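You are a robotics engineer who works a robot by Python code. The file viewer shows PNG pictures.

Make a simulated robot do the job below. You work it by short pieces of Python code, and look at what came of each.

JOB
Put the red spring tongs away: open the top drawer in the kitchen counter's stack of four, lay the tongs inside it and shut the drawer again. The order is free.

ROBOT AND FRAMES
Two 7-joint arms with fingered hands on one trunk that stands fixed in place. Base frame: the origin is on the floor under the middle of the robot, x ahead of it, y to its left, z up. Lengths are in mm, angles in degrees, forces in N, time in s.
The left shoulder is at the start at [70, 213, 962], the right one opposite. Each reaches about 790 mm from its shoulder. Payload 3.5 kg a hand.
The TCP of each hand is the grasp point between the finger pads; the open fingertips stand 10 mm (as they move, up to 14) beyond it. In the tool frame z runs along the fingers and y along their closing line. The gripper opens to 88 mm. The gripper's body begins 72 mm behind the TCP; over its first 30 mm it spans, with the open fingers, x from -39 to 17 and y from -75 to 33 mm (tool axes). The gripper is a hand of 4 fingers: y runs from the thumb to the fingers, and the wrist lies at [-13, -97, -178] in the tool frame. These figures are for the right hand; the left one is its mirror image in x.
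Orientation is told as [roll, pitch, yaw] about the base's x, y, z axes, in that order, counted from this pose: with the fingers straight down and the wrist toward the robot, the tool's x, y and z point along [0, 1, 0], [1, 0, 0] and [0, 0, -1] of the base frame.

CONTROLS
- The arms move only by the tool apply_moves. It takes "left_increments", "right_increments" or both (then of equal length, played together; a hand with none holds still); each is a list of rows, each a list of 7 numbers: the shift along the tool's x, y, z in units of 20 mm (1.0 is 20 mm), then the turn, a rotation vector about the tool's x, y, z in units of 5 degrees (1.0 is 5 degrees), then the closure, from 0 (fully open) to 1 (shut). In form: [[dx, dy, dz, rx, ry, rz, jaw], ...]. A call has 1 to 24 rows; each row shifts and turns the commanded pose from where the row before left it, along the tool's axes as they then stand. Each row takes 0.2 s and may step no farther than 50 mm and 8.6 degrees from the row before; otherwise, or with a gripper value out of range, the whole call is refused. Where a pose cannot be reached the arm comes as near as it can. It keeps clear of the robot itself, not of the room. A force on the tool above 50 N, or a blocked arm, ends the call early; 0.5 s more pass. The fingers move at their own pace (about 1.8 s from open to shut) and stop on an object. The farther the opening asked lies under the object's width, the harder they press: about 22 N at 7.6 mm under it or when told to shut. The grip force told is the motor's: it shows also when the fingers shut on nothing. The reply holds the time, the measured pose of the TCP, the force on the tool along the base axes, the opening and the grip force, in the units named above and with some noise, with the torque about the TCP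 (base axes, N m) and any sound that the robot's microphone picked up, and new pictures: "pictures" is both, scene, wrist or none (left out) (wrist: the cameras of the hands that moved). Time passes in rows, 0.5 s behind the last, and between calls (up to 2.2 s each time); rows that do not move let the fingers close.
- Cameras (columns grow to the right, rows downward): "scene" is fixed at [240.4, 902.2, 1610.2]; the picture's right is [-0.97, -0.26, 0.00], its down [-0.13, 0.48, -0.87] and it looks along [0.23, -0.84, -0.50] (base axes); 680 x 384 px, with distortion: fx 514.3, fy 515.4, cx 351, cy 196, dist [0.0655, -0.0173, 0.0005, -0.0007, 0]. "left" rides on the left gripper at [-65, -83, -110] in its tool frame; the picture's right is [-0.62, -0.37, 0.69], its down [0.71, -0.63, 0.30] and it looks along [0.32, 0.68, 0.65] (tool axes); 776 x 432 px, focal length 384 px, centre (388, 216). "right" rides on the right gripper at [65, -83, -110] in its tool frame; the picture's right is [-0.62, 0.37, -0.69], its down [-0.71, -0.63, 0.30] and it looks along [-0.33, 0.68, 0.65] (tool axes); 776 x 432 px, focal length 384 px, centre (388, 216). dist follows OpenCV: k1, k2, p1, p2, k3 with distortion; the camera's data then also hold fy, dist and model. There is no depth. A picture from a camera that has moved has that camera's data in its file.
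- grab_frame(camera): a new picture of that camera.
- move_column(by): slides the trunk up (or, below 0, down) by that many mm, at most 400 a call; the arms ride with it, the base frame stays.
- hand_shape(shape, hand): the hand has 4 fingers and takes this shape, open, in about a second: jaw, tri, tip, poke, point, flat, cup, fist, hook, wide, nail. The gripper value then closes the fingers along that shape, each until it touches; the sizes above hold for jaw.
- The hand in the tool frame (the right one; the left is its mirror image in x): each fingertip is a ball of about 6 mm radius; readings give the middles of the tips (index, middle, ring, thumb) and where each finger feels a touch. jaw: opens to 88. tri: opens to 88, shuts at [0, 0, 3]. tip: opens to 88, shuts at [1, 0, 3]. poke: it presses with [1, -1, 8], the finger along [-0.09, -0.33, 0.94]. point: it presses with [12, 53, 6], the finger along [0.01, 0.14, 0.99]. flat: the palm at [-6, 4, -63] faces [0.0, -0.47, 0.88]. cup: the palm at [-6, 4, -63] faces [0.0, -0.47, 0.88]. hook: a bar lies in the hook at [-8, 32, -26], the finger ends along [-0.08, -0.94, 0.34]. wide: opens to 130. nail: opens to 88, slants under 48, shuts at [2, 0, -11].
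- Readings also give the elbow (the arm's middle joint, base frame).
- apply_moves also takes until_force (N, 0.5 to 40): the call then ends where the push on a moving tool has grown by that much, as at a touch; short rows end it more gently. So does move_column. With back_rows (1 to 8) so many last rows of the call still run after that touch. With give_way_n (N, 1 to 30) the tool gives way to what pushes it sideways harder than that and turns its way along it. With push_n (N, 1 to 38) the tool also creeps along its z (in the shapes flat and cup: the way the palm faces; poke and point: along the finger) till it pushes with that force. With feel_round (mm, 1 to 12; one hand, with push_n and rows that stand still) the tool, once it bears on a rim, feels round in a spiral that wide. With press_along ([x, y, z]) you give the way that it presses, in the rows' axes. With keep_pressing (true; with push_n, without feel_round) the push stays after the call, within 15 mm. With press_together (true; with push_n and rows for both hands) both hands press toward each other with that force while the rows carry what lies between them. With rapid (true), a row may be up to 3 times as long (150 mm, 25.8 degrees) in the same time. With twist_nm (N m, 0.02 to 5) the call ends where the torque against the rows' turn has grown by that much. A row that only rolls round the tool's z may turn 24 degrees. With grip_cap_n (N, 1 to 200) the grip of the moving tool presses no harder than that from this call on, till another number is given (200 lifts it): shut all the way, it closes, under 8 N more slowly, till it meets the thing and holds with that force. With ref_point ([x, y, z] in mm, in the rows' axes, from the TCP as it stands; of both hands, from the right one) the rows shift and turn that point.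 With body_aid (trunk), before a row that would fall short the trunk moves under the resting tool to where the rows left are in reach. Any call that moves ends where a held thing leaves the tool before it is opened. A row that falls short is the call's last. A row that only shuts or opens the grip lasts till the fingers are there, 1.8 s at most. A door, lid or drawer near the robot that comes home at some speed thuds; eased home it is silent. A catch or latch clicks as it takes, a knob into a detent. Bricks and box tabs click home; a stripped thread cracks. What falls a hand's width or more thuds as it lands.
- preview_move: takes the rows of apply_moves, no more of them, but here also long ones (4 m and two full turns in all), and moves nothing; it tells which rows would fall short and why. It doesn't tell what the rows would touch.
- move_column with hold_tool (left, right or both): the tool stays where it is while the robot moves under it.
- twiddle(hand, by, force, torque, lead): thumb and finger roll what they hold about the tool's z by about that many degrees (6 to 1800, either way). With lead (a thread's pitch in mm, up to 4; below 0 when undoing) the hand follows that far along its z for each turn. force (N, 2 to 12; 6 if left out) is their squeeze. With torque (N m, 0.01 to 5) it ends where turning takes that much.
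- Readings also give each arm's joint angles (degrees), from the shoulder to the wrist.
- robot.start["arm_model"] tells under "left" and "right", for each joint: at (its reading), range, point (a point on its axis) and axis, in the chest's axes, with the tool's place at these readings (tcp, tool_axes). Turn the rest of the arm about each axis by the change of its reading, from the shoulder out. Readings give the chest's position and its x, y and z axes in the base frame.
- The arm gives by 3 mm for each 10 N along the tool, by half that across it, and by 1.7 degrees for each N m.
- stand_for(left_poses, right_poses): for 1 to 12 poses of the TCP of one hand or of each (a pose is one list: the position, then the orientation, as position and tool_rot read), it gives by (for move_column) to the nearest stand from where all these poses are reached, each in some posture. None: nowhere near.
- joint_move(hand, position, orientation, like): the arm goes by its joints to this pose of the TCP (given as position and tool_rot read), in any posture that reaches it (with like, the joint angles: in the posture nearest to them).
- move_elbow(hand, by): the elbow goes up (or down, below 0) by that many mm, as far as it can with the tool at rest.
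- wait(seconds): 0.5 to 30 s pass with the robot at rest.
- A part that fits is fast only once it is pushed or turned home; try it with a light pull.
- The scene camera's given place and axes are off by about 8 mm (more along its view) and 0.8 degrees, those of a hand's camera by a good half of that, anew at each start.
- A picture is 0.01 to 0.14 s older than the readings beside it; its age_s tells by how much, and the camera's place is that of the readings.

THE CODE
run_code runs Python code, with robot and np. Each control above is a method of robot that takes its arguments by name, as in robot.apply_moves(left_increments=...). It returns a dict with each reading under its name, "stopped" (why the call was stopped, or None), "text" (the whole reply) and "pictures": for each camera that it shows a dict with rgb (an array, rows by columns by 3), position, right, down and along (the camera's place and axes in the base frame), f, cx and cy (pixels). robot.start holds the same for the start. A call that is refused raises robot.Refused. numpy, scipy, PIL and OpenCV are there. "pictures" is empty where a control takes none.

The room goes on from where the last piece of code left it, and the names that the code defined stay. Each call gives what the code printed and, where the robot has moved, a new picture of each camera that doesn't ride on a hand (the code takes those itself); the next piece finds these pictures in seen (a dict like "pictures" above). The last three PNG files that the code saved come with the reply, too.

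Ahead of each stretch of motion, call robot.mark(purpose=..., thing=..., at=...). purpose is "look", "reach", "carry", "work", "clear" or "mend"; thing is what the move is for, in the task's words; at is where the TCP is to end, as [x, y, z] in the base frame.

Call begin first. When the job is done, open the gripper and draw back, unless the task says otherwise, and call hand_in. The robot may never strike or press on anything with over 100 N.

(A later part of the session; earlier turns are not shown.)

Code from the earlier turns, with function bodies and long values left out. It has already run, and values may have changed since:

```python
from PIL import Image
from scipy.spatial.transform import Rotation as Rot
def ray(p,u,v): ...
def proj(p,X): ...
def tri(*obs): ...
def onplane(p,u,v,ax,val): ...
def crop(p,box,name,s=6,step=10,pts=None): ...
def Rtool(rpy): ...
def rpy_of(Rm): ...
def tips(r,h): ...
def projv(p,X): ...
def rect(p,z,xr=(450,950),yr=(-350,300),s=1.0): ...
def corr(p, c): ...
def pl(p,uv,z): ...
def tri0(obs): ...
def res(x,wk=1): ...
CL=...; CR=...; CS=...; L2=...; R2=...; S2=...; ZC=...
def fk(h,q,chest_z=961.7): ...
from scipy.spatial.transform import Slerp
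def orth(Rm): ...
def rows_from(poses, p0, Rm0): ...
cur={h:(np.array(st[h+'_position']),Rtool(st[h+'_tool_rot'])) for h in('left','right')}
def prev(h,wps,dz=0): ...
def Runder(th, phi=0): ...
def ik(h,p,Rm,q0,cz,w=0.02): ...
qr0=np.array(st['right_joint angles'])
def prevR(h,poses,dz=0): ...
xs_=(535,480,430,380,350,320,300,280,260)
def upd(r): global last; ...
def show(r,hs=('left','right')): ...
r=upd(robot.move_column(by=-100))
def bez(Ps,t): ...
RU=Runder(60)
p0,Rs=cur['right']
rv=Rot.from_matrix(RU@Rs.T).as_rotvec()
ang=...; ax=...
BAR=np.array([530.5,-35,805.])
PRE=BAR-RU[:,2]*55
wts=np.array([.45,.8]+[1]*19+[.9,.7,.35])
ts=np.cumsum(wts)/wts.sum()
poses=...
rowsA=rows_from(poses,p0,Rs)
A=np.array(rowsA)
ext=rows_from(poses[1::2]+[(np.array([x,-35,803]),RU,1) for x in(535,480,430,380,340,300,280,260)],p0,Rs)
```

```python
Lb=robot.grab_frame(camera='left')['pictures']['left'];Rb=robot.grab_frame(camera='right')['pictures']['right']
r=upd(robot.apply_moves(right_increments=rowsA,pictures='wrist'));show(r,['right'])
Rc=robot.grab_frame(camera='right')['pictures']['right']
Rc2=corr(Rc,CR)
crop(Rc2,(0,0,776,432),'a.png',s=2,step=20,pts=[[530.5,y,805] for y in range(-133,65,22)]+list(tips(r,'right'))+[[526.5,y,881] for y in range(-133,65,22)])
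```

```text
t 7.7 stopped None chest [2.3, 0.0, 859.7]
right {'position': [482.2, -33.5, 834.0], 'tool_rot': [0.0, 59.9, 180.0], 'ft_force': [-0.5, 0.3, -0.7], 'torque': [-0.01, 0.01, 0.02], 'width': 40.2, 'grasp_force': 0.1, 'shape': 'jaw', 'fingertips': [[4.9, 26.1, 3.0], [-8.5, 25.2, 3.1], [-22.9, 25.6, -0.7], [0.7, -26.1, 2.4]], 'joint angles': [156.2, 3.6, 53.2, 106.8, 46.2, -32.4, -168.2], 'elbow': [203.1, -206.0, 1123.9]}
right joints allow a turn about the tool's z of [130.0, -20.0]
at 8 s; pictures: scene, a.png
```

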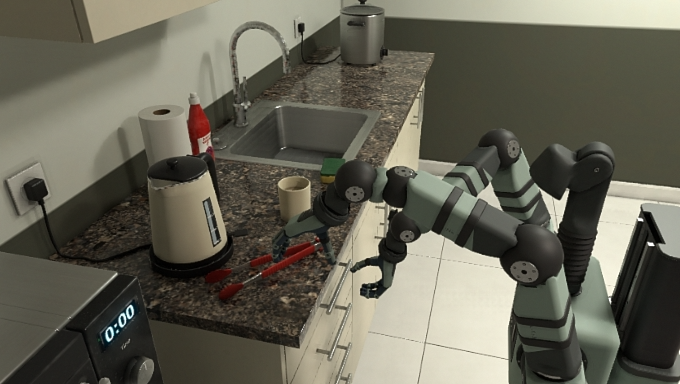

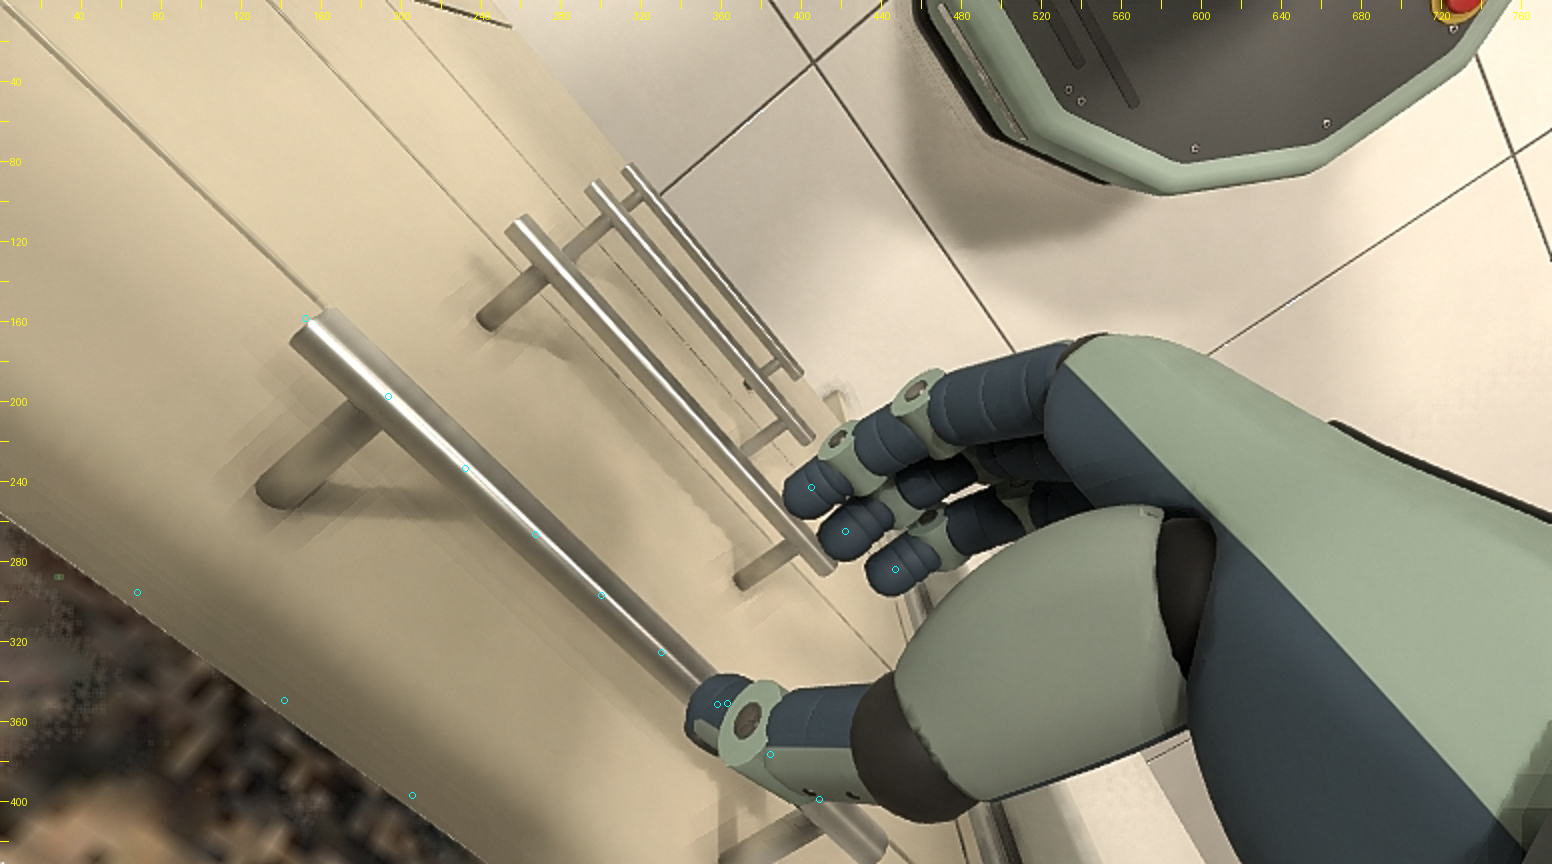

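```python
G0=BAR+RU[:,2]*4
p0,Rs=cur['right']
poses=[(p0+(G0-p0)*t,RU,0.55) for t in(.2,.5,.75,.92,1)]+[(G0,RU,1.0),(G0,RU,1.0)]
robot.mark(purpose='reach',thing='handle of the top drawer',at=G0.tolist())
r=upd(robot.apply_moves(right_increments=rows_from(poses,p0,Rs)));show(r,['right'])
Rd=robot.grab_frame(camera='right')['pictures']['right']
crop(corr(Rd,CR),(150,100,650,432),'a.png',s=3,step=20,pts=[[530.5,y,805] for y in range(-133,65,22)]+list(tips(r,'right')))
```

```text
t 11.4 stopped None chest [3.1, 1.0, 861.0]
right {'position': [536.8, -36.8, 800.3], 'tool_rot': [0.1, 59.9, 179.9], 'ft_force': [4.0, 1.3, -0.2], 'mean force': [3.98, 0.37, 0.12], 'torque': [-0.03, -0.01, -0.09], 'width': 0.0, 'grasp_force': 22.2, 'shape': 'jaw', 'fingertips': [[6.2, 4.4, 3.8], [-7.7, 2.5, 2.6], [-23.6, 6.3, -0.4], [0.1, -6.3, 2.2]], 'touch': [[6.4, 4.8, -4.6], [-8.5, 1.9, -2.0], [-23.1, 2.6, -2.7], [0.3, -5.2, -5.0]], 'joint angles': [148.5, -0.1, 46.8, 98.3, 43.0, -29.4, -172.7], 'elbow': [241.1, -190.6, 1105.3]}
right joints allow a turn about the tool's z of [140.0, -10.0]
at 11 s; pictures: scene, a.png
```

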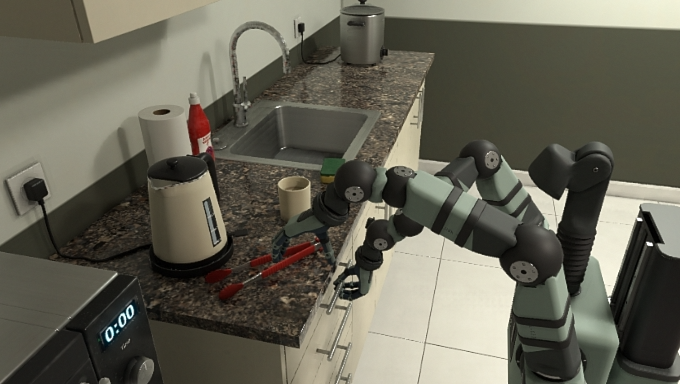

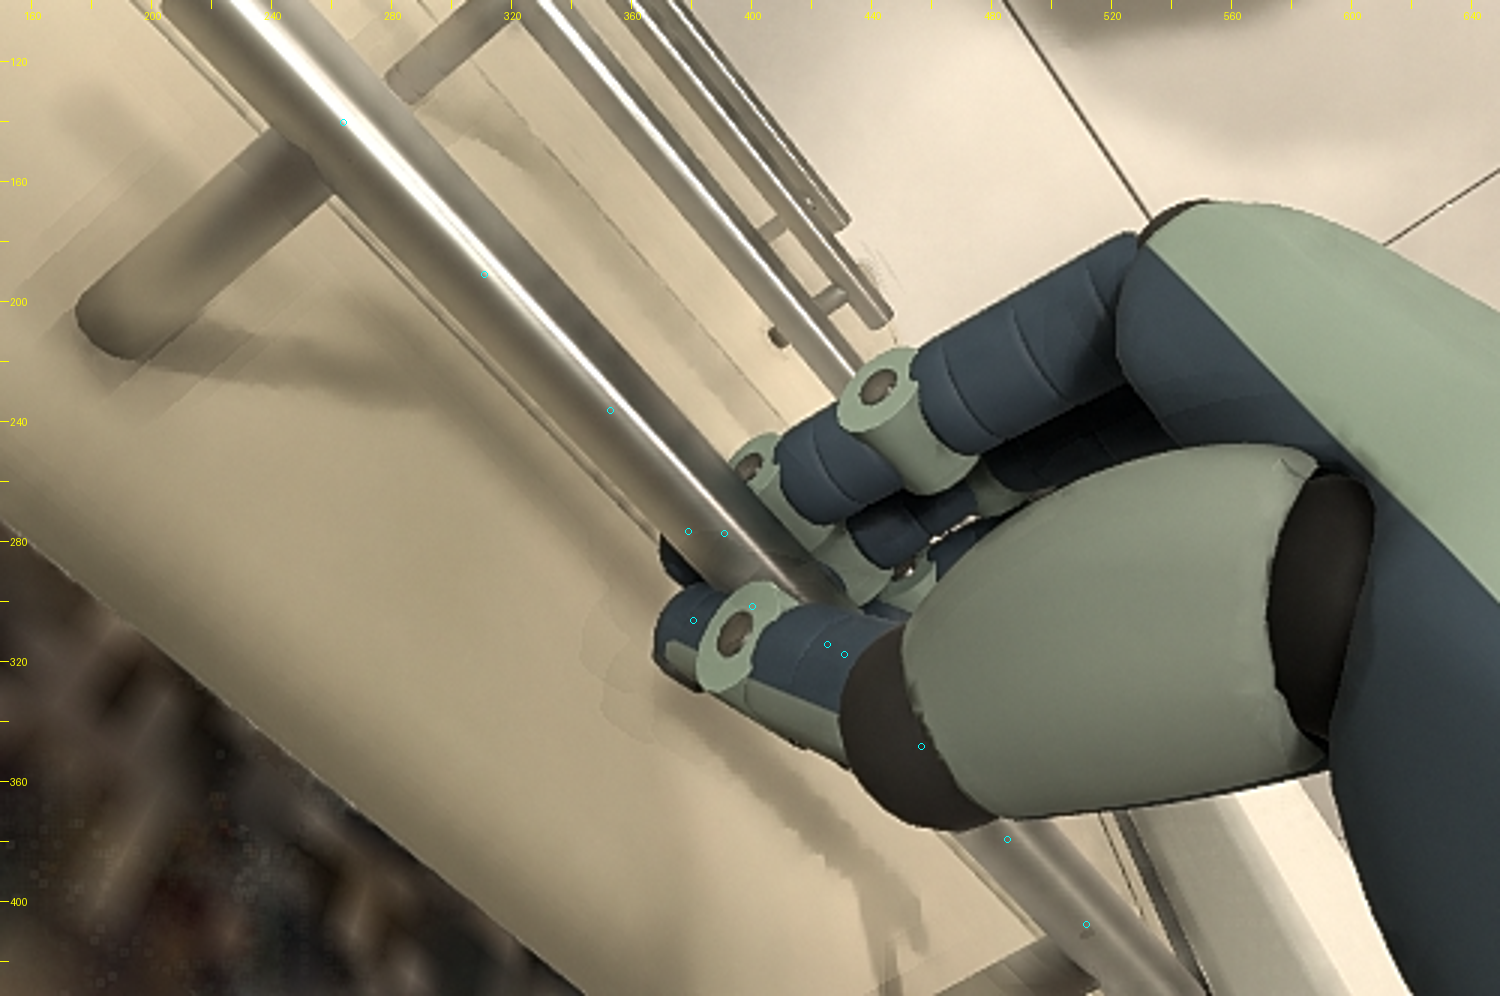

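```python
def ease(n):
    t=np.arange(1,n+1)/n;return t*t*(3-2*t)
p0=cur['right'][0]
poses=[(p0+np.array([-250,0,0])*t,RU,1.0) for t in ease(22)]
rows=rows_from(poses,p0,RU)
pv=robot.preview_move(right_increments=rows);print(pv['text'])
if 'every row' in pv['text']:
    robot.mark(purpose='work',thing='top drawer (pull open)',at=poses[-1][0].tolist())
    r=upd(robot.apply_moves(right_increments=rows));show(r,['right'])
    Se=robot.grab_frame(camera='scene')['pictures']['scene'];Re=robot.grab_frame(camera='right')['pictures']['right'];Le=robot.grab_frame(camera='left')['pictures']['left']
    crop(Se,(260,170,560,384),'a.png',s=5)
    crop(Re,(0,0,776,432),'b.png',s=2,step=20);crop(Le,(0,0,776,432),'c.png',s=2,step=20)
```

```text
every row is in reach
right fingertips at the last pose, as now bent (base frame): [[286.0, -42.0, 796.0], [286.0, -28.0, 798.0], [282.0, -13.0, 796.0], [289.0, -36.0, 805.0]]
t 16.0 stopped None chest [1.8, -0.3, 860.8]
right {'position': [284.3, -37.4, 799.8], 'tool_rot': [0.1, 60.0, 179.7], 'ft_force': [4.8, -2.0, -0.2], 'torque': [0.0, -0.02, -0.04], 'width': 0.0, 'grasp_force': 22.2, 'shape': 'jaw', 'fingertips': [[4.7, 3.3, 2.8], [-10.8, 0.7, 2.1], [-23.6, 6.3, -0.4], [-0.3, -5.1, 0.9]], 'touch': [[5.5, 4.8, -5.3], [-9.9, 2.7, -3.9], [-23.9, 4.0, -4.0], [0.3, -5.0, -6.1]], 'joint angles': [155.8, 10.6, 92.7, 142.1, 59.7, -32.4, -128.3], 'elbow': [189.8, -238.7, 1131.9]}
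right joints allow a turn about the tool's z of [0.0, -20.0]
at 16 s; pictures: scene, a.png, b.png, c.png
```

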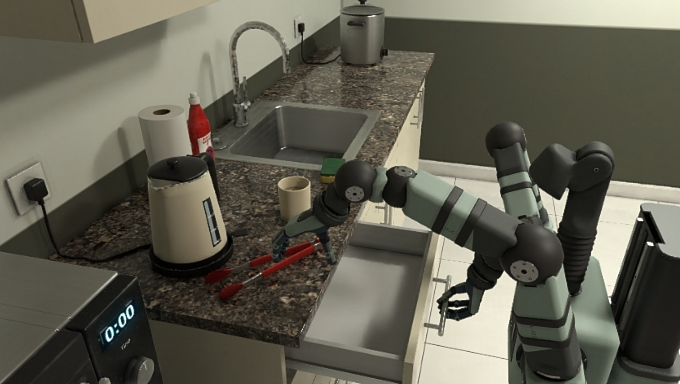

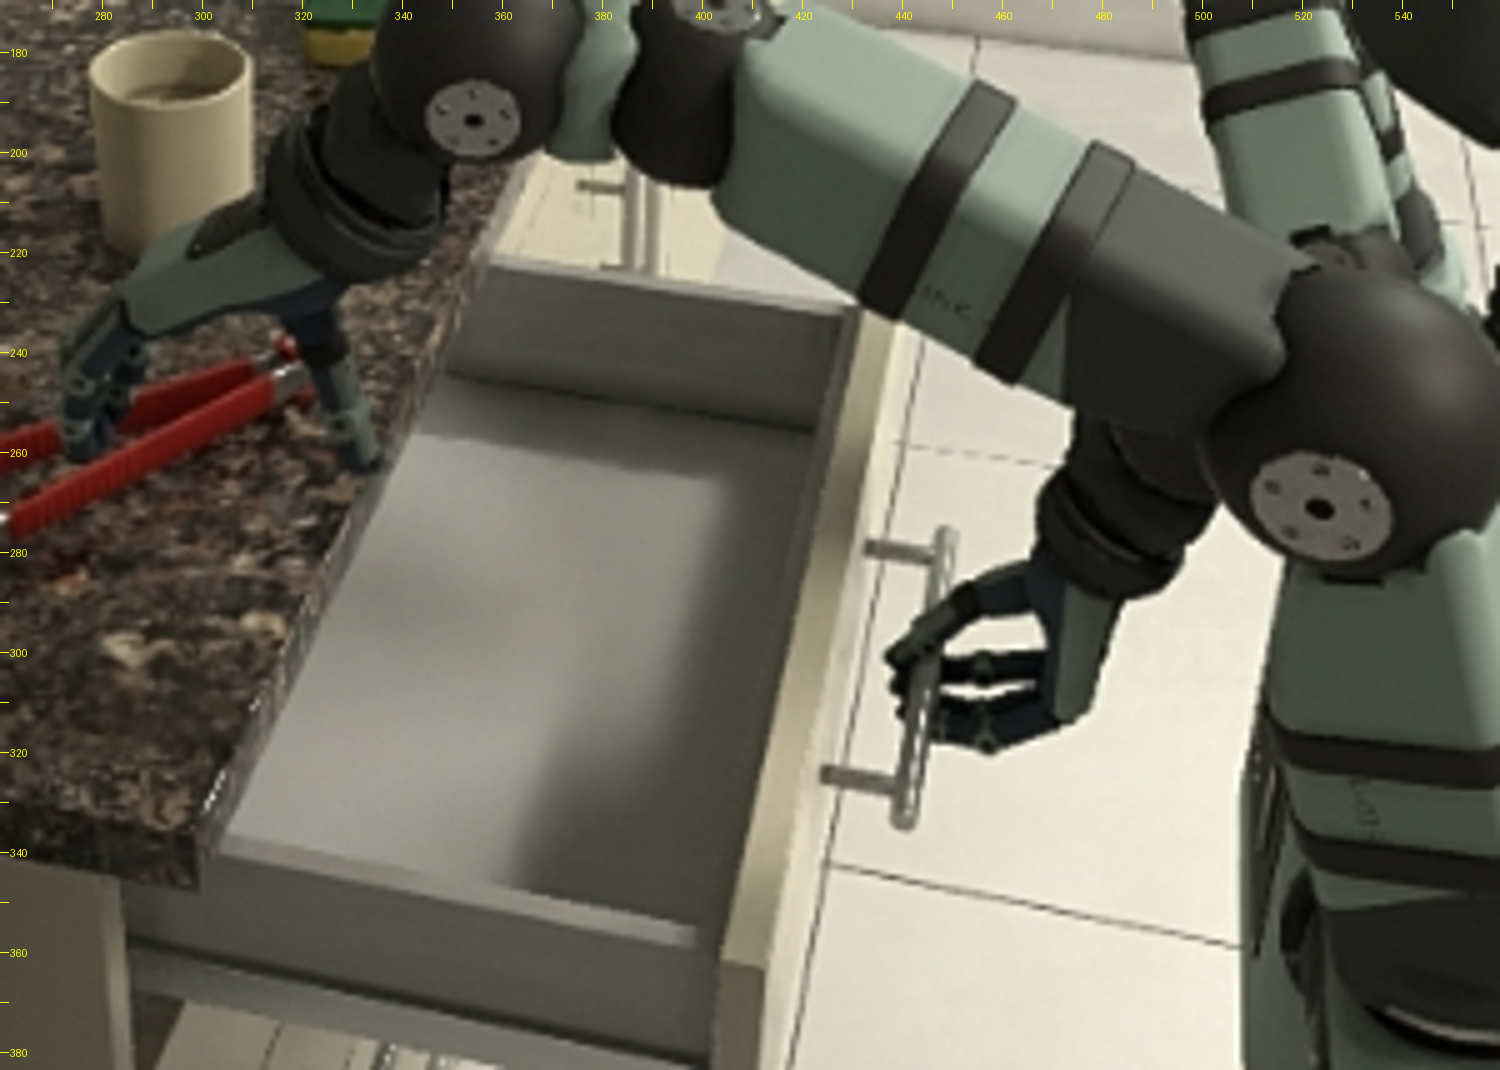

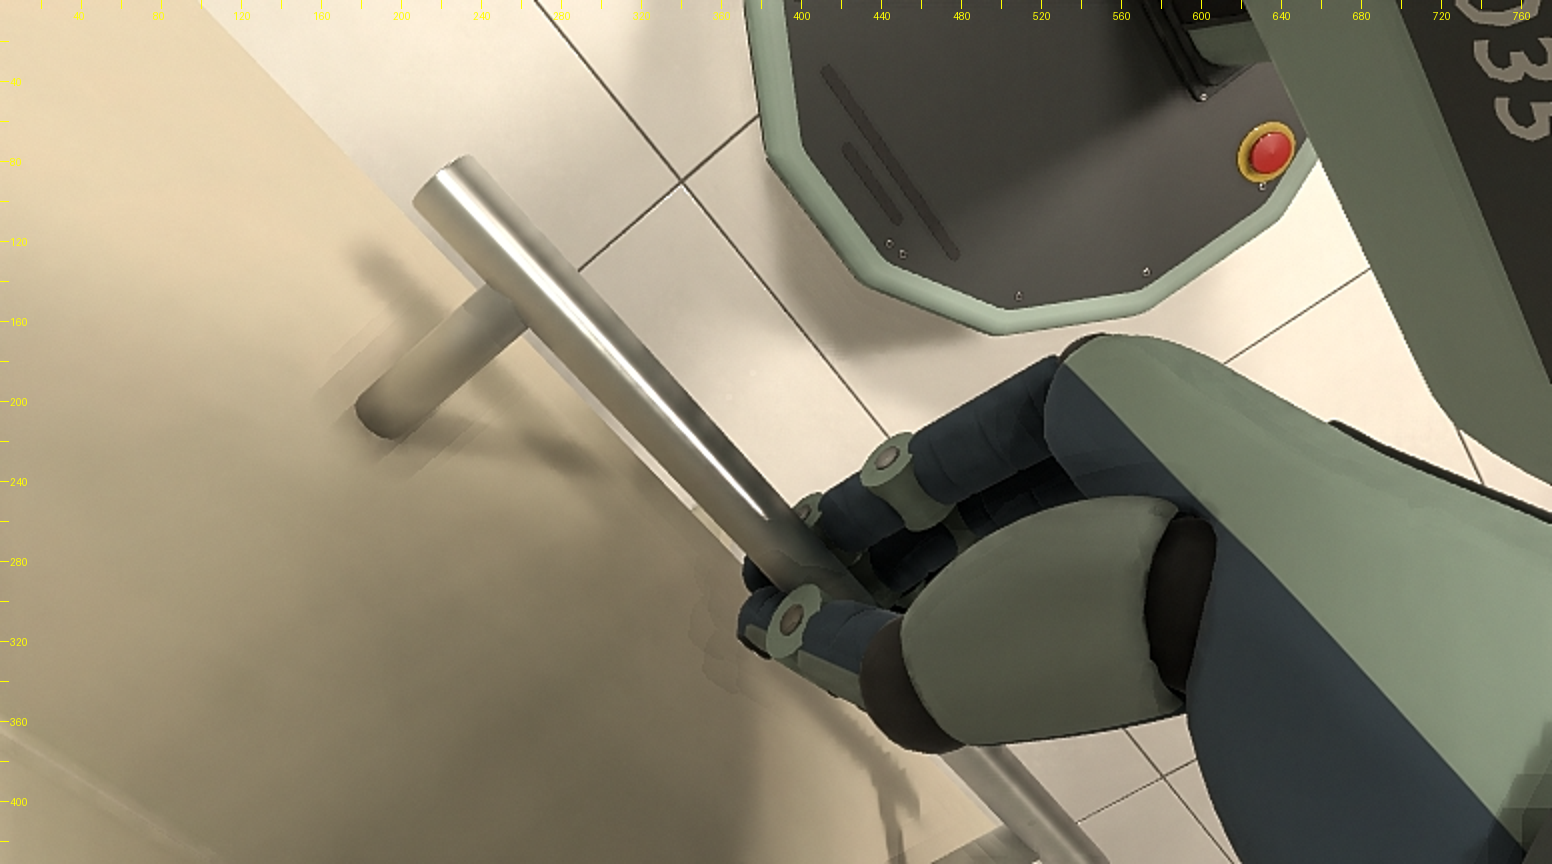

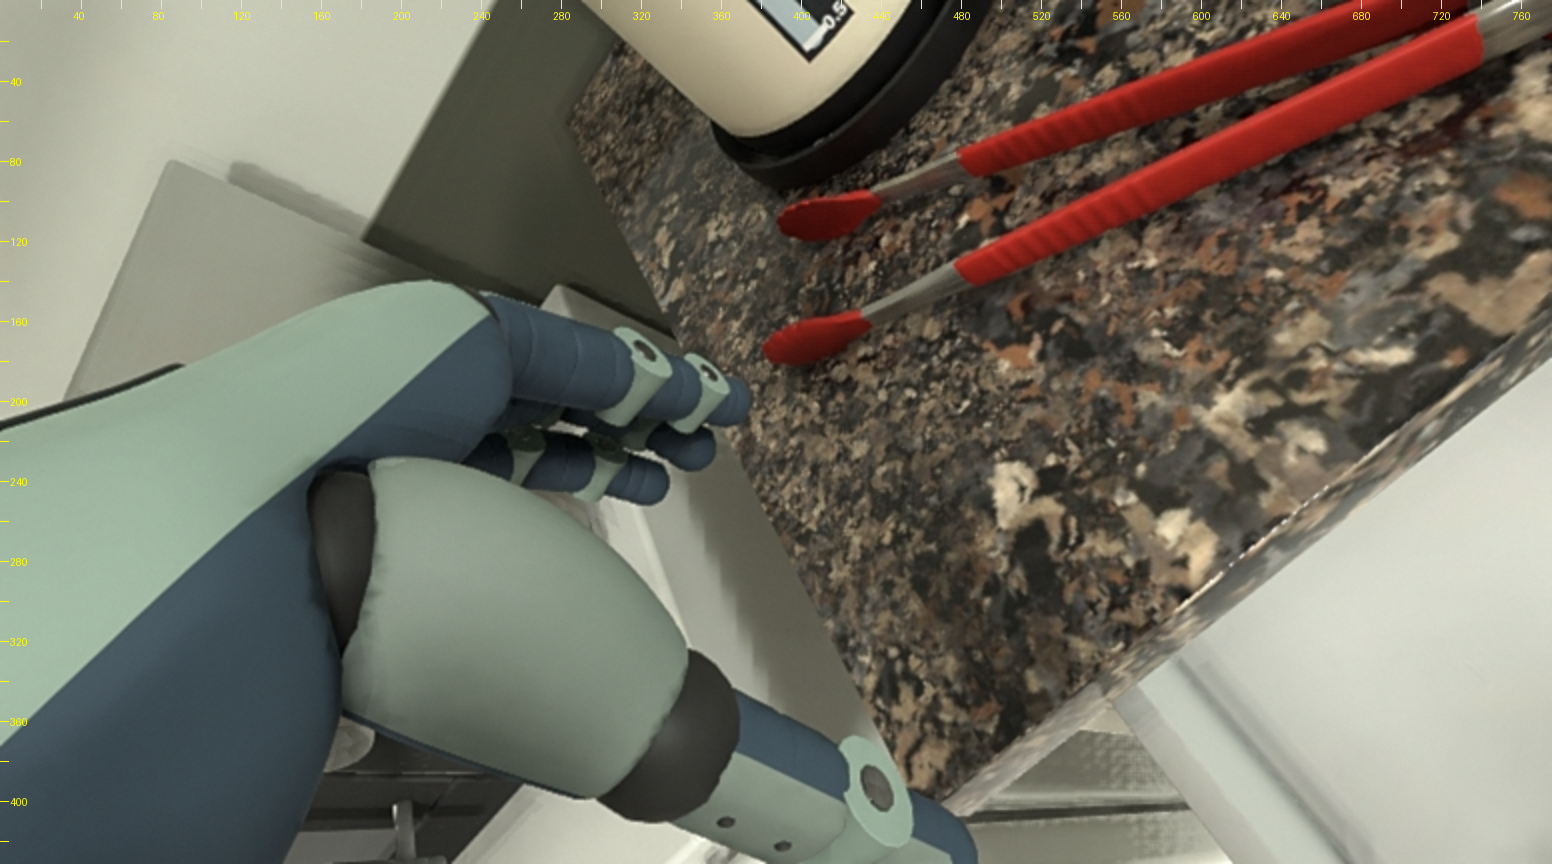

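```python
Se2,Le2=corr(Se,CS),corr(Le,CL)
def xline(*obs):
    # line parallel to x: each obs (cam,u,v) gives a ray in the y-z plane
    A=np.zeros((2,2));b=np.zeros(2)
    for p,u,v in obs:
        o,d=ray(p,u,v);o=o[1:];d=d[1:]/np.linalg.norm(d[1:]);Mx=np.eye(2)-np.outer(d,d);A+=Mx;b+=Mx@o
    return np.linalg.solve(A,b).round(1)
print('near wall top outer',xline((Se2,303,341),(Se2,398,359),(Le2,555,352),(Le2,615,431)))
ni=xline((Se2,304,337),(Se2,398,355),(Le2,568,341),(Le2,635,431));print('near wall top inner',ni)
print('near floor',onplane(Le2,587,328,1,ni[0]),onplane(Le2,686,431,1,ni[0]))
print('far wall top inner',onplane(Se2,358,222.5,2,ni[1]),onplane(Se2,428,232.5,2,ni[1]))
yf=onplane(Se2,428,232.5,2,ni[1])[1]
print('far floor',onplane(Se2,349,244,1,yf),onplane(Se2,423,255.5,1,yf))
print('front top near',onplane(Se2,412,362.5,1,228),onplane(Se2,404,362,1,228))
print('handle ends',onplane(Se2,440,334,1,64),onplane(Se2,448.7,275.5,1,-133))
print('near grip end hinge',tri((S2,314,244.5),(L2,752,109),(R2,78,139.5),(Le2,734,8)))
print('near grip end tip',tri((S2,261,273),(L2,538,182),(Le2,477,131)))
print('far grip end tip',tri((S2,250,262),(L2,537,134),(R2,103.5,10),(Le2,479,76)))
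print('near tip',tri((S2,218.5,295),(L2,447,210),(Le2,381,173)))
print('far tip',tri((S2,204.5,278),(L2,450,155),(Le2,388,110)))
print('white blob',tri((S2,284,299),(L2,563,275),(Le2,505,244)))
print('corner',tri((S2,298.5,336.5),(L2,531,403)), onplane(Le2,590,305,2,ZC), onplane(Le2,775,159,2,ZC))
im,xs,ys=rect(Le2,928,xr=(500,820),yr=(-80,260),s=3)
im2,_,_=rect(R2,928,xr=(500,820),yr=(-80,260),s=3)
Image.fromarray(((im.astype(int)+im2)/2).astype(np.uint8)).save('a.png')
```

```text
near wall top outer [196.4 844.6]
near wall top inner [185.4 843.8]
near floor [559.1 185.4 752.7] [464.3 185.4 723.6]
far wall top inner [ 540.5 -253.3  843.8] [ 348.4 -255.   843.8]
far floor [ 566.6 -255.   766. ] [ 356.4 -255.   766.8]
front top near [316.2 228.  879.6] [330.8 228.  876.7]
handle ends [277.5  64.  802.7] [ 278.7 -133.   808.3]
near grip end hinge (array([580.8,  -3.9, 933. ]), [0.1, 0.5, 0.0, 0.4])
near grip end tip (array([657.6, 118.1, 930. ]), [0.8, 0.9, 0.7])
far grip end tip (array([696.1,  88. , 929.8]), [1.1, 0.8, 1.3, 1.3])
near tip (array([713.1, 200.8, 928.6]), [2.2, 1.6, 1.7])
far tip (array([766. , 159.6, 928. ]), [1.7, 1.3, 1.8])
white blob (array([589.2, 160.5, 908.9]), [1.0, 0.8, 1.2])
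corner (array([526.7, 249.3, 909.2]), [0.5, 0.5]) [524.3 145.4 909.6] [523.3  39.5 909.6]
at 16 s; pictures: a.png
```

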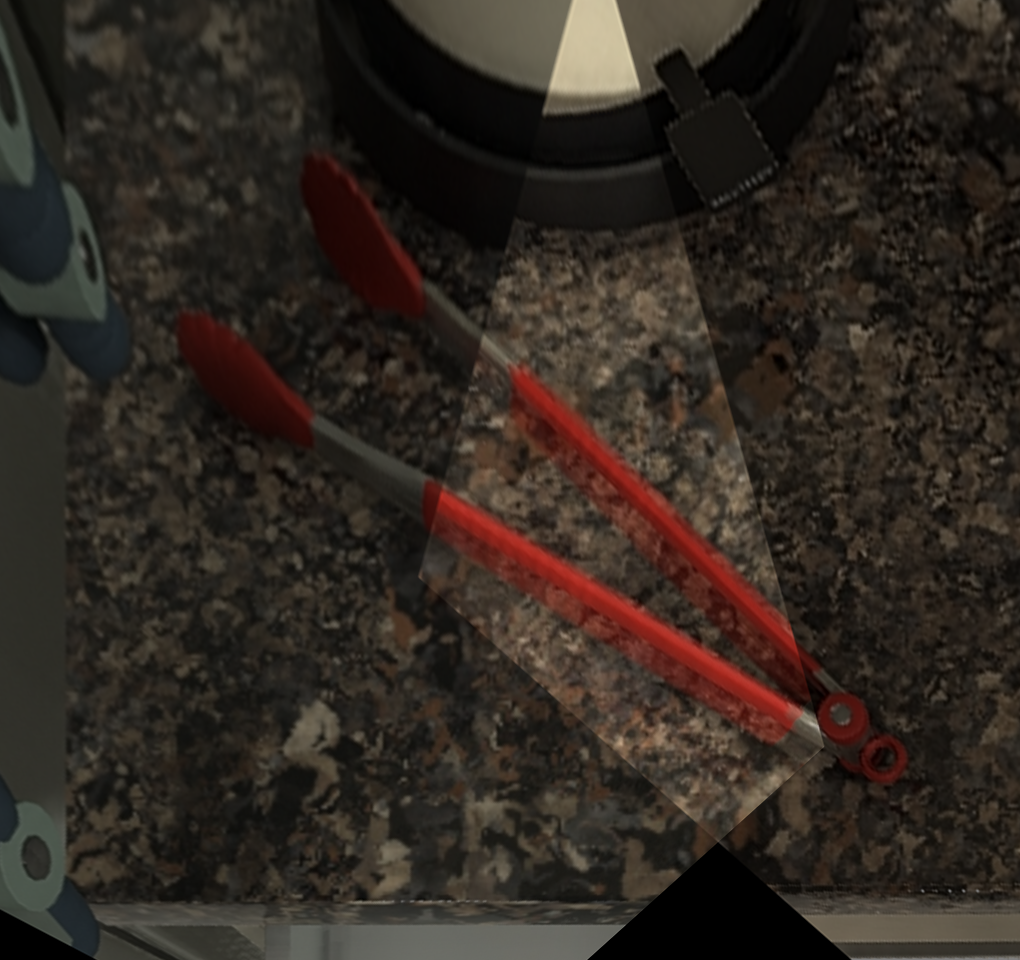

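```python
PIV=np.array([577.3,-22.2]);TIP=np.array([739.3,180.5]);u=(TIP-PIV)/np.linalg.norm(TIP-PIV)
YAW=np.degrees(np.arctan2(u[1],u[0]))-90
GL=np.r_[PIV+u*116,923.5];print(GL,YAW)
p0,Rs=cur['left'];RG=Rtool([0,0,YAW])
sl=Slerp([0,1],Rot.from_matrix([Rs,RG]))
poses=[]
for t in ease(16):
    poses.append((bez([p0,[600,115,1040],GL+[0,0,100],GL+[0,0,50],GL],t),sl(min(1,t/0.75)).as_matrix(),0.2*min(1,t*2)))
rows=rows_from(poses,p0,Rs);A=np.array(rows);print(np.linalg.norm(A[:,:3],axis=1).max()*20,np.linalg.norm(A[:,3:6],axis=1).max()*5)
print([p[0].round().tolist() for p in poses[-7:]])
pv=robot.preview_move(left_increments=rows);print(pv['text'])
if 'every row' in pv['text']:
    robot.mark(purpose='reach',thing='red spring tongs',at=GL.tolist())
    r=upd(robot.apply_moves(left_increments=rows));show(r)
    Lf=robot.grab_frame(camera='left')['pictures']['left']
    crop(corr(Lf,CL),(0,0,776,432),'a.png',s=2,step=20,pts=[[580.8,-3.9,933],[657.6,118.1,930],[696.1,88,929.8],[594.5,-13.7,932.4],[713,200.8,928.6],[766,159.6,928]]+list(tips(r,'left')))
```

```text
[649.72100314  68.41566257 923.5       ] -38.632220760819976
22.408577426288247 4.803891889232835
[[644.0, 74.0, 983.0], [647.0, 71.0, 968.0], [649.0, 69.0, 954.0], [650.0, 69.0, 942.0], [650.0, 68.0, 932.0], [650.0, 68.0, 926.0], [650.0, 68.0, 924.0]]
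every row is in reach
left fingertips at the last pose, as now bent (base frame): [[684.0, 32.0, 922.0], [693.0, 42.0, 921.0], [702.0, 53.0, 924.0], [610.0, 98.0, 923.0]]
t 20.4 stopped None chest [2.3, -0.4, 860.8]
left {'position': [649.3, 67.7, 924.4], 'tool_rot': [-0.2, -0.1, -38.6], 'ft_force': [-0.8, 0.0, -1.0], 'torque': [0.03, 0.01, 0.02], 'width': 70.6, 'grasp_force': 0.0, 'shape': 'jaw', 'fingertips': [[-5.4, 41.1, 2.3], [9.0, 41.0, 2.8], [23.3, 41.7, -0.5], [0.3, -42.1, 3.0]], 'joint angles': [136.3, 0.7, 22.4, 44.5, -0.6, -60.1, -26.7], 'elbow': [292.8, 207.6, 1055.0]}
right {'position': [283.9, -37.0, 799.9], 'tool_rot': [-0.3, 60.1, 179.6], 'ft_force': [3.2, -0.6, -1.6], 'torque': [0.13, -0.03, -0.05], 'width': 0.0, 'grasp_force': 22.3, 'shape': 'jaw', 'fingertips': [[5.1, 3.9, 4.3], [-9.4, 0.9, 2.2], [-23.6, 6.3, -0.4], [0.2, -5.1, 1.0]], 'touch': [[5.3, 6.3, -8.7], [-8.4, 3.1, -2.8], [-23.5, 3.8, -4.0], [-0.4, -5.5, -6.0]], 'joint angles': [155.9, 10.6, 92.9, 142.2, 59.6, -32.4, -128.0], 'elbow': [187.2, -239.9, 1134.0]}
left joints allow a turn about the tool's z of [20.0, -50.0]
at 20 s; pictures: scene, a.png
```

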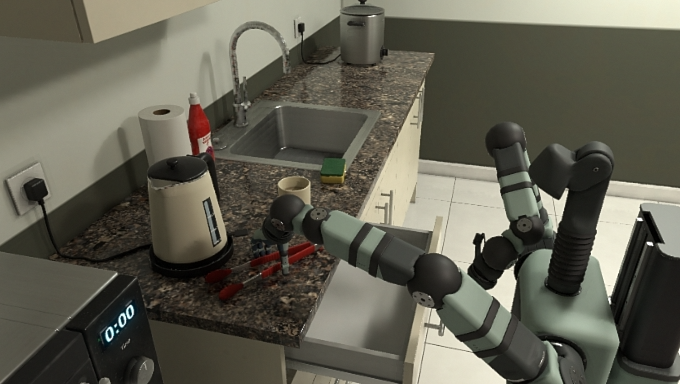

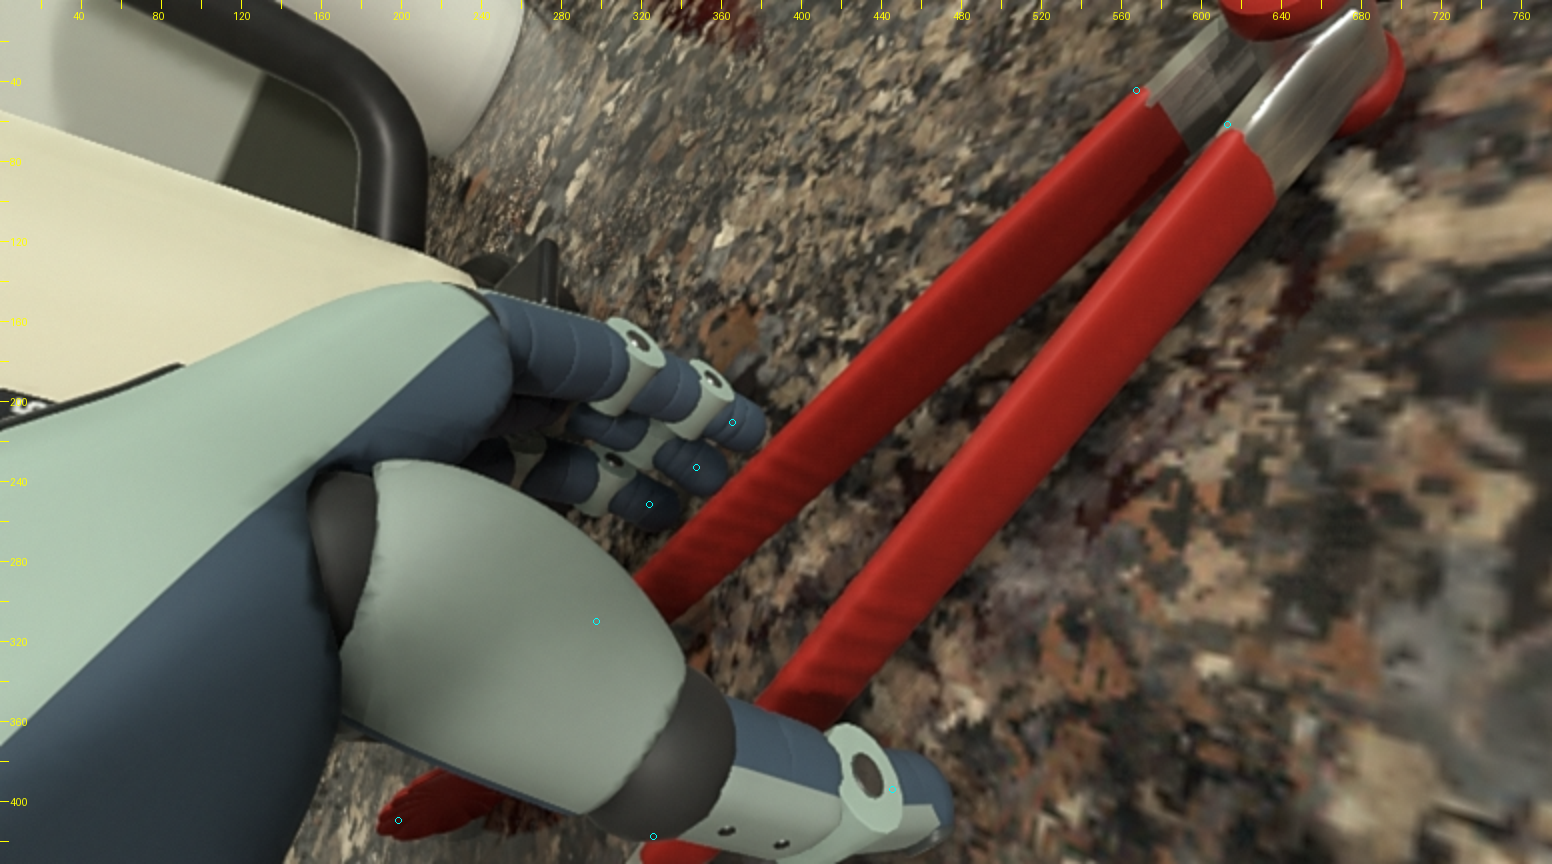

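```python
robot.mark(purpose='reach',thing='red spring tongs',at=GL.tolist())
r=upd(robot.apply_moves(left_increments=[[0,0,0,0,0,0,1.0],[0,0,0,0,0,0,1.0]]));show(r,['left'])
Lg=robot.grab_frame(camera='left')['pictures']['left']
crop(corr(Lg,CL),(0,0,776,432),'a.png',s=2,step=20,pts=list(tips(r,'left')))
Sg=robot.grab_frame(camera='scene')['pictures']['scene'];crop(Sg,(180,180,380,330),'b.png',s=6)
```

```text
t 22.5 stopped None chest [3.7, 0.4, 861.2]
left {'position': [649.0, 67.2, 924.4], 'tool_rot': [-0.2, -0.1, -38.6], 'ft_force': [-0.4, 0.0, -0.1], 'mean force': [0.19, -0.15, 0.02], 'torque': [0.02, 0.0, 0.02], 'width': 24.4, 'grasp_force': 19.4, 'shape': 'jaw', 'fingertips': [[-5.4, 11.9, 0.7], [9.4, 14.9, 1.4], [23.1, 21.1, -0.5], [-0.5, -6.6, -2.0]], 'touch': [[-5.1, 8.8, 0.4], [9.7, 11.1, 0.4], None, [-0.1, -3.7, -0.8]], 'joint angles': [136.3, 0.7, 22.4, 44.6, -0.6, -60.1, -26.7], 'elbow': [292.8, 207.6, 1055.0]}
left joints allow a turn about the tool's z of [20.0, -50.0]
at 23 s; pictures: scene, a.png, b.png
```

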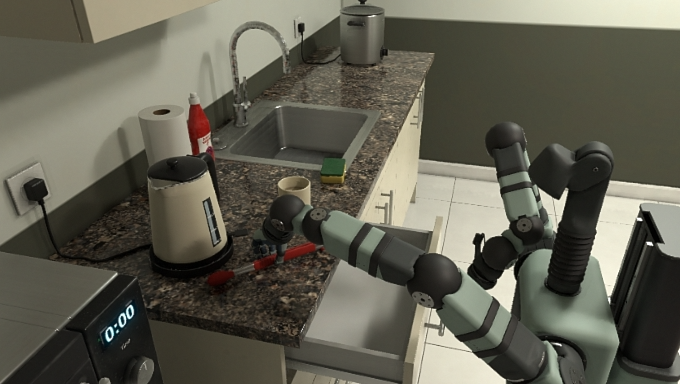

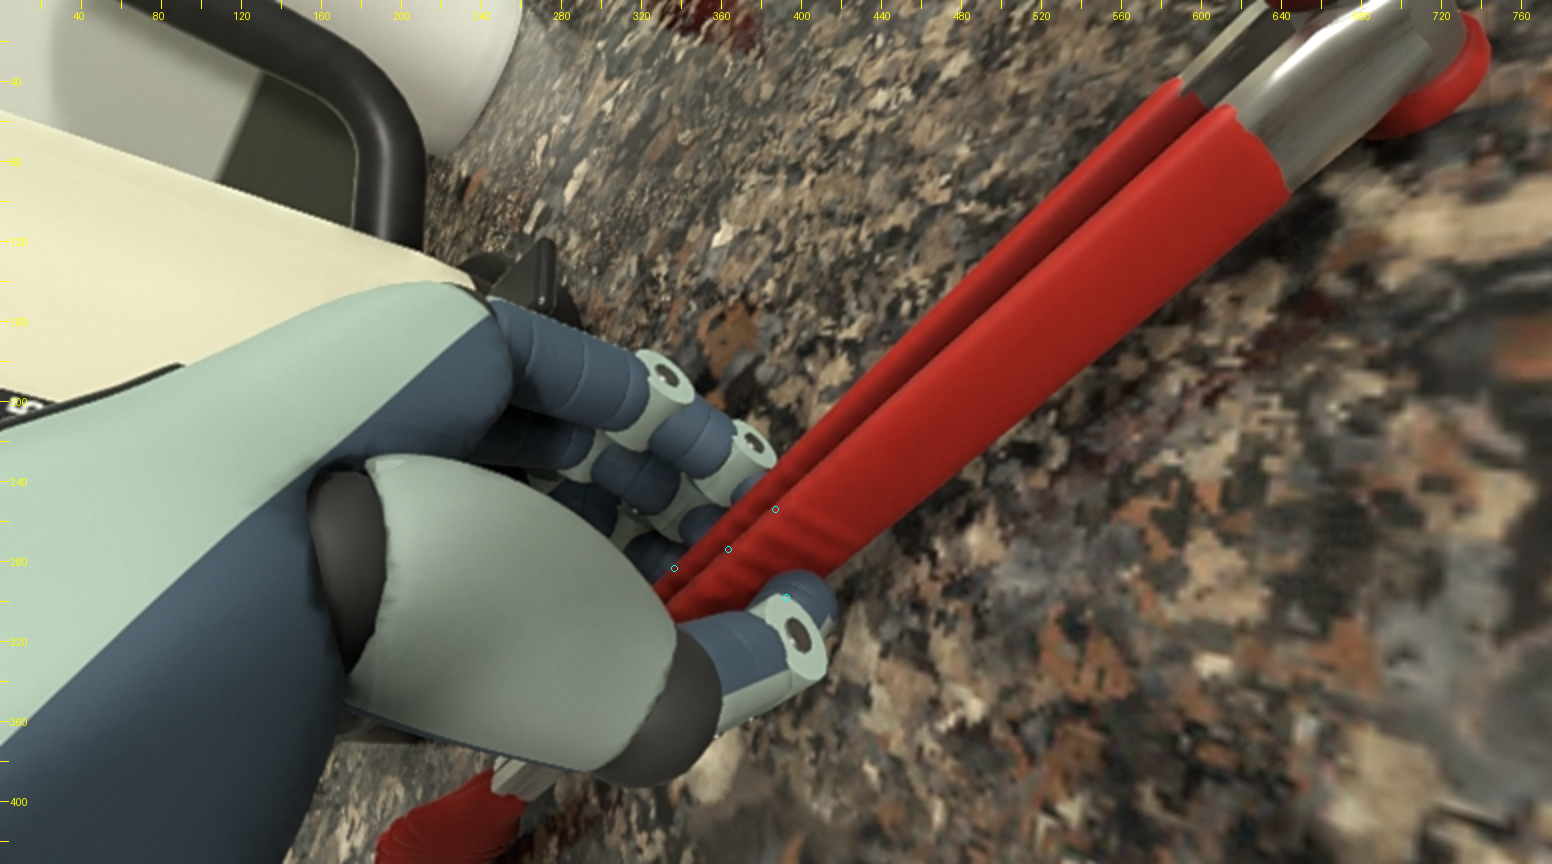

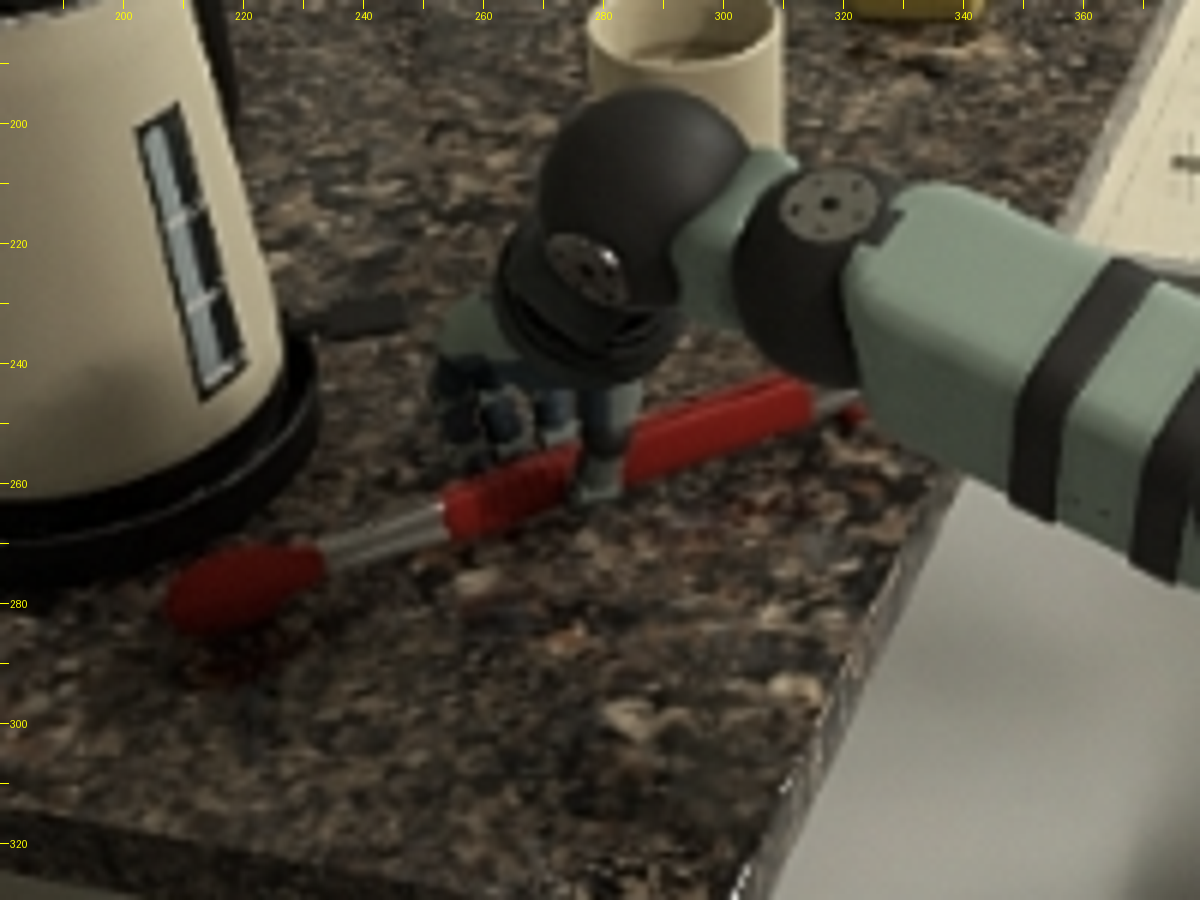

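```python
Lg2,Sg2=corr(Lg,CL),corr(Sg,CS)
pT,RT=cur['left']
def totool(X): return (RT.T@(np.array(X)-pT)).round(1)
a=tri((Sg2,314.5,244.5),(Lg2,615,52));print('sleeve top hinge',a,totool(a[0]))
a=tri((Sg2,315,250),(Lg2,644,95));print('sleeve bottom hinge',a,totool(a[0]))
a=tri((Sg2,207,279),(Lg2,187,425));print('tip',a,totool(a[0]))
a=tri((Sg2,233,273),(Lg2,254,393));print('head base',a,totool(a[0]))
```

```text
sleeve top hinge (array([581.9,  -9.3, 929.2]), [0.4, 0.4]) [-101.7   -4.7   -4.5]
sleeve bottom hinge (array([5.765e+02, 8.000e-01, 9.218e+02]), [0.6, 0.6]) [-97.1 -15.2   2.9]
tip (array([756.9, 164.7, 932.4]), [2.5, 2.5]) [143.5  23.5  -8.5]
head base (array([714.8, 130.9, 927.5]), [0.2, 0.2]) [90.8 11.7 -3.4]
at 23 s; pictures: none, as the robot has not moved
```

```python
p0,Rs=cur['left']
PL=np.array([452,-5,783.])
robot.mark(purpose='carry',thing='red spring tongs',at=PL.tolist())
poses=[(p0+np.array([-6*t*t,0,35*t]),Rs,1.0) for t in ease(6)]
r=upd(robot.apply_moves(left_increments=rows_from(poses,p0,Rs)));show(r,['left'])
Lh=robot.grab_frame(camera='left')['pictures']['left']
crop(corr(Lh,CL),(0,0,776,432),'a.png',s=2,step=20,pts=list(tips(r,'left')))
Sh=robot.grab_frame(camera='scene')['pictures']['scene'];crop(Sh,(180,180,380,330),'b.png',s=6)
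```

```text
t 24.2 stopped None chest [3.6, 0.4, 861.2]
left {'position': [643.8, 66.7, 960.1], 'tool_rot': [-0.2, -0.2, -38.6], 'ft_force': [0.2, 0.9, -2.8], 'torque': [-0.02, 0.01, 0.02], 'width': 8.1, 'grasp_force': 22.0, 'shape': 'jaw', 'fingertips': [[-4.4, 7.8, 3.5], [9.9, 8.8, 2.6], [23.1, 13.1, -1.1], [-1.0, -10.4, 2.1]], 'touch': [[-4.4, 4.9, 3.5], [9.4, 4.4, 2.9], None, [-0.9, -6.4, 1.8]], 'joint angles': [135.6, -0.6, 22.9, 35.9, -0.3, -67.7, -25.8], 'elbow': [293.2, 199.2, 1055.8]}
left joints allow a turn about the tool's z of [10.0, -40.0]
at 24 s; pictures: scene, a.png, b.png
```

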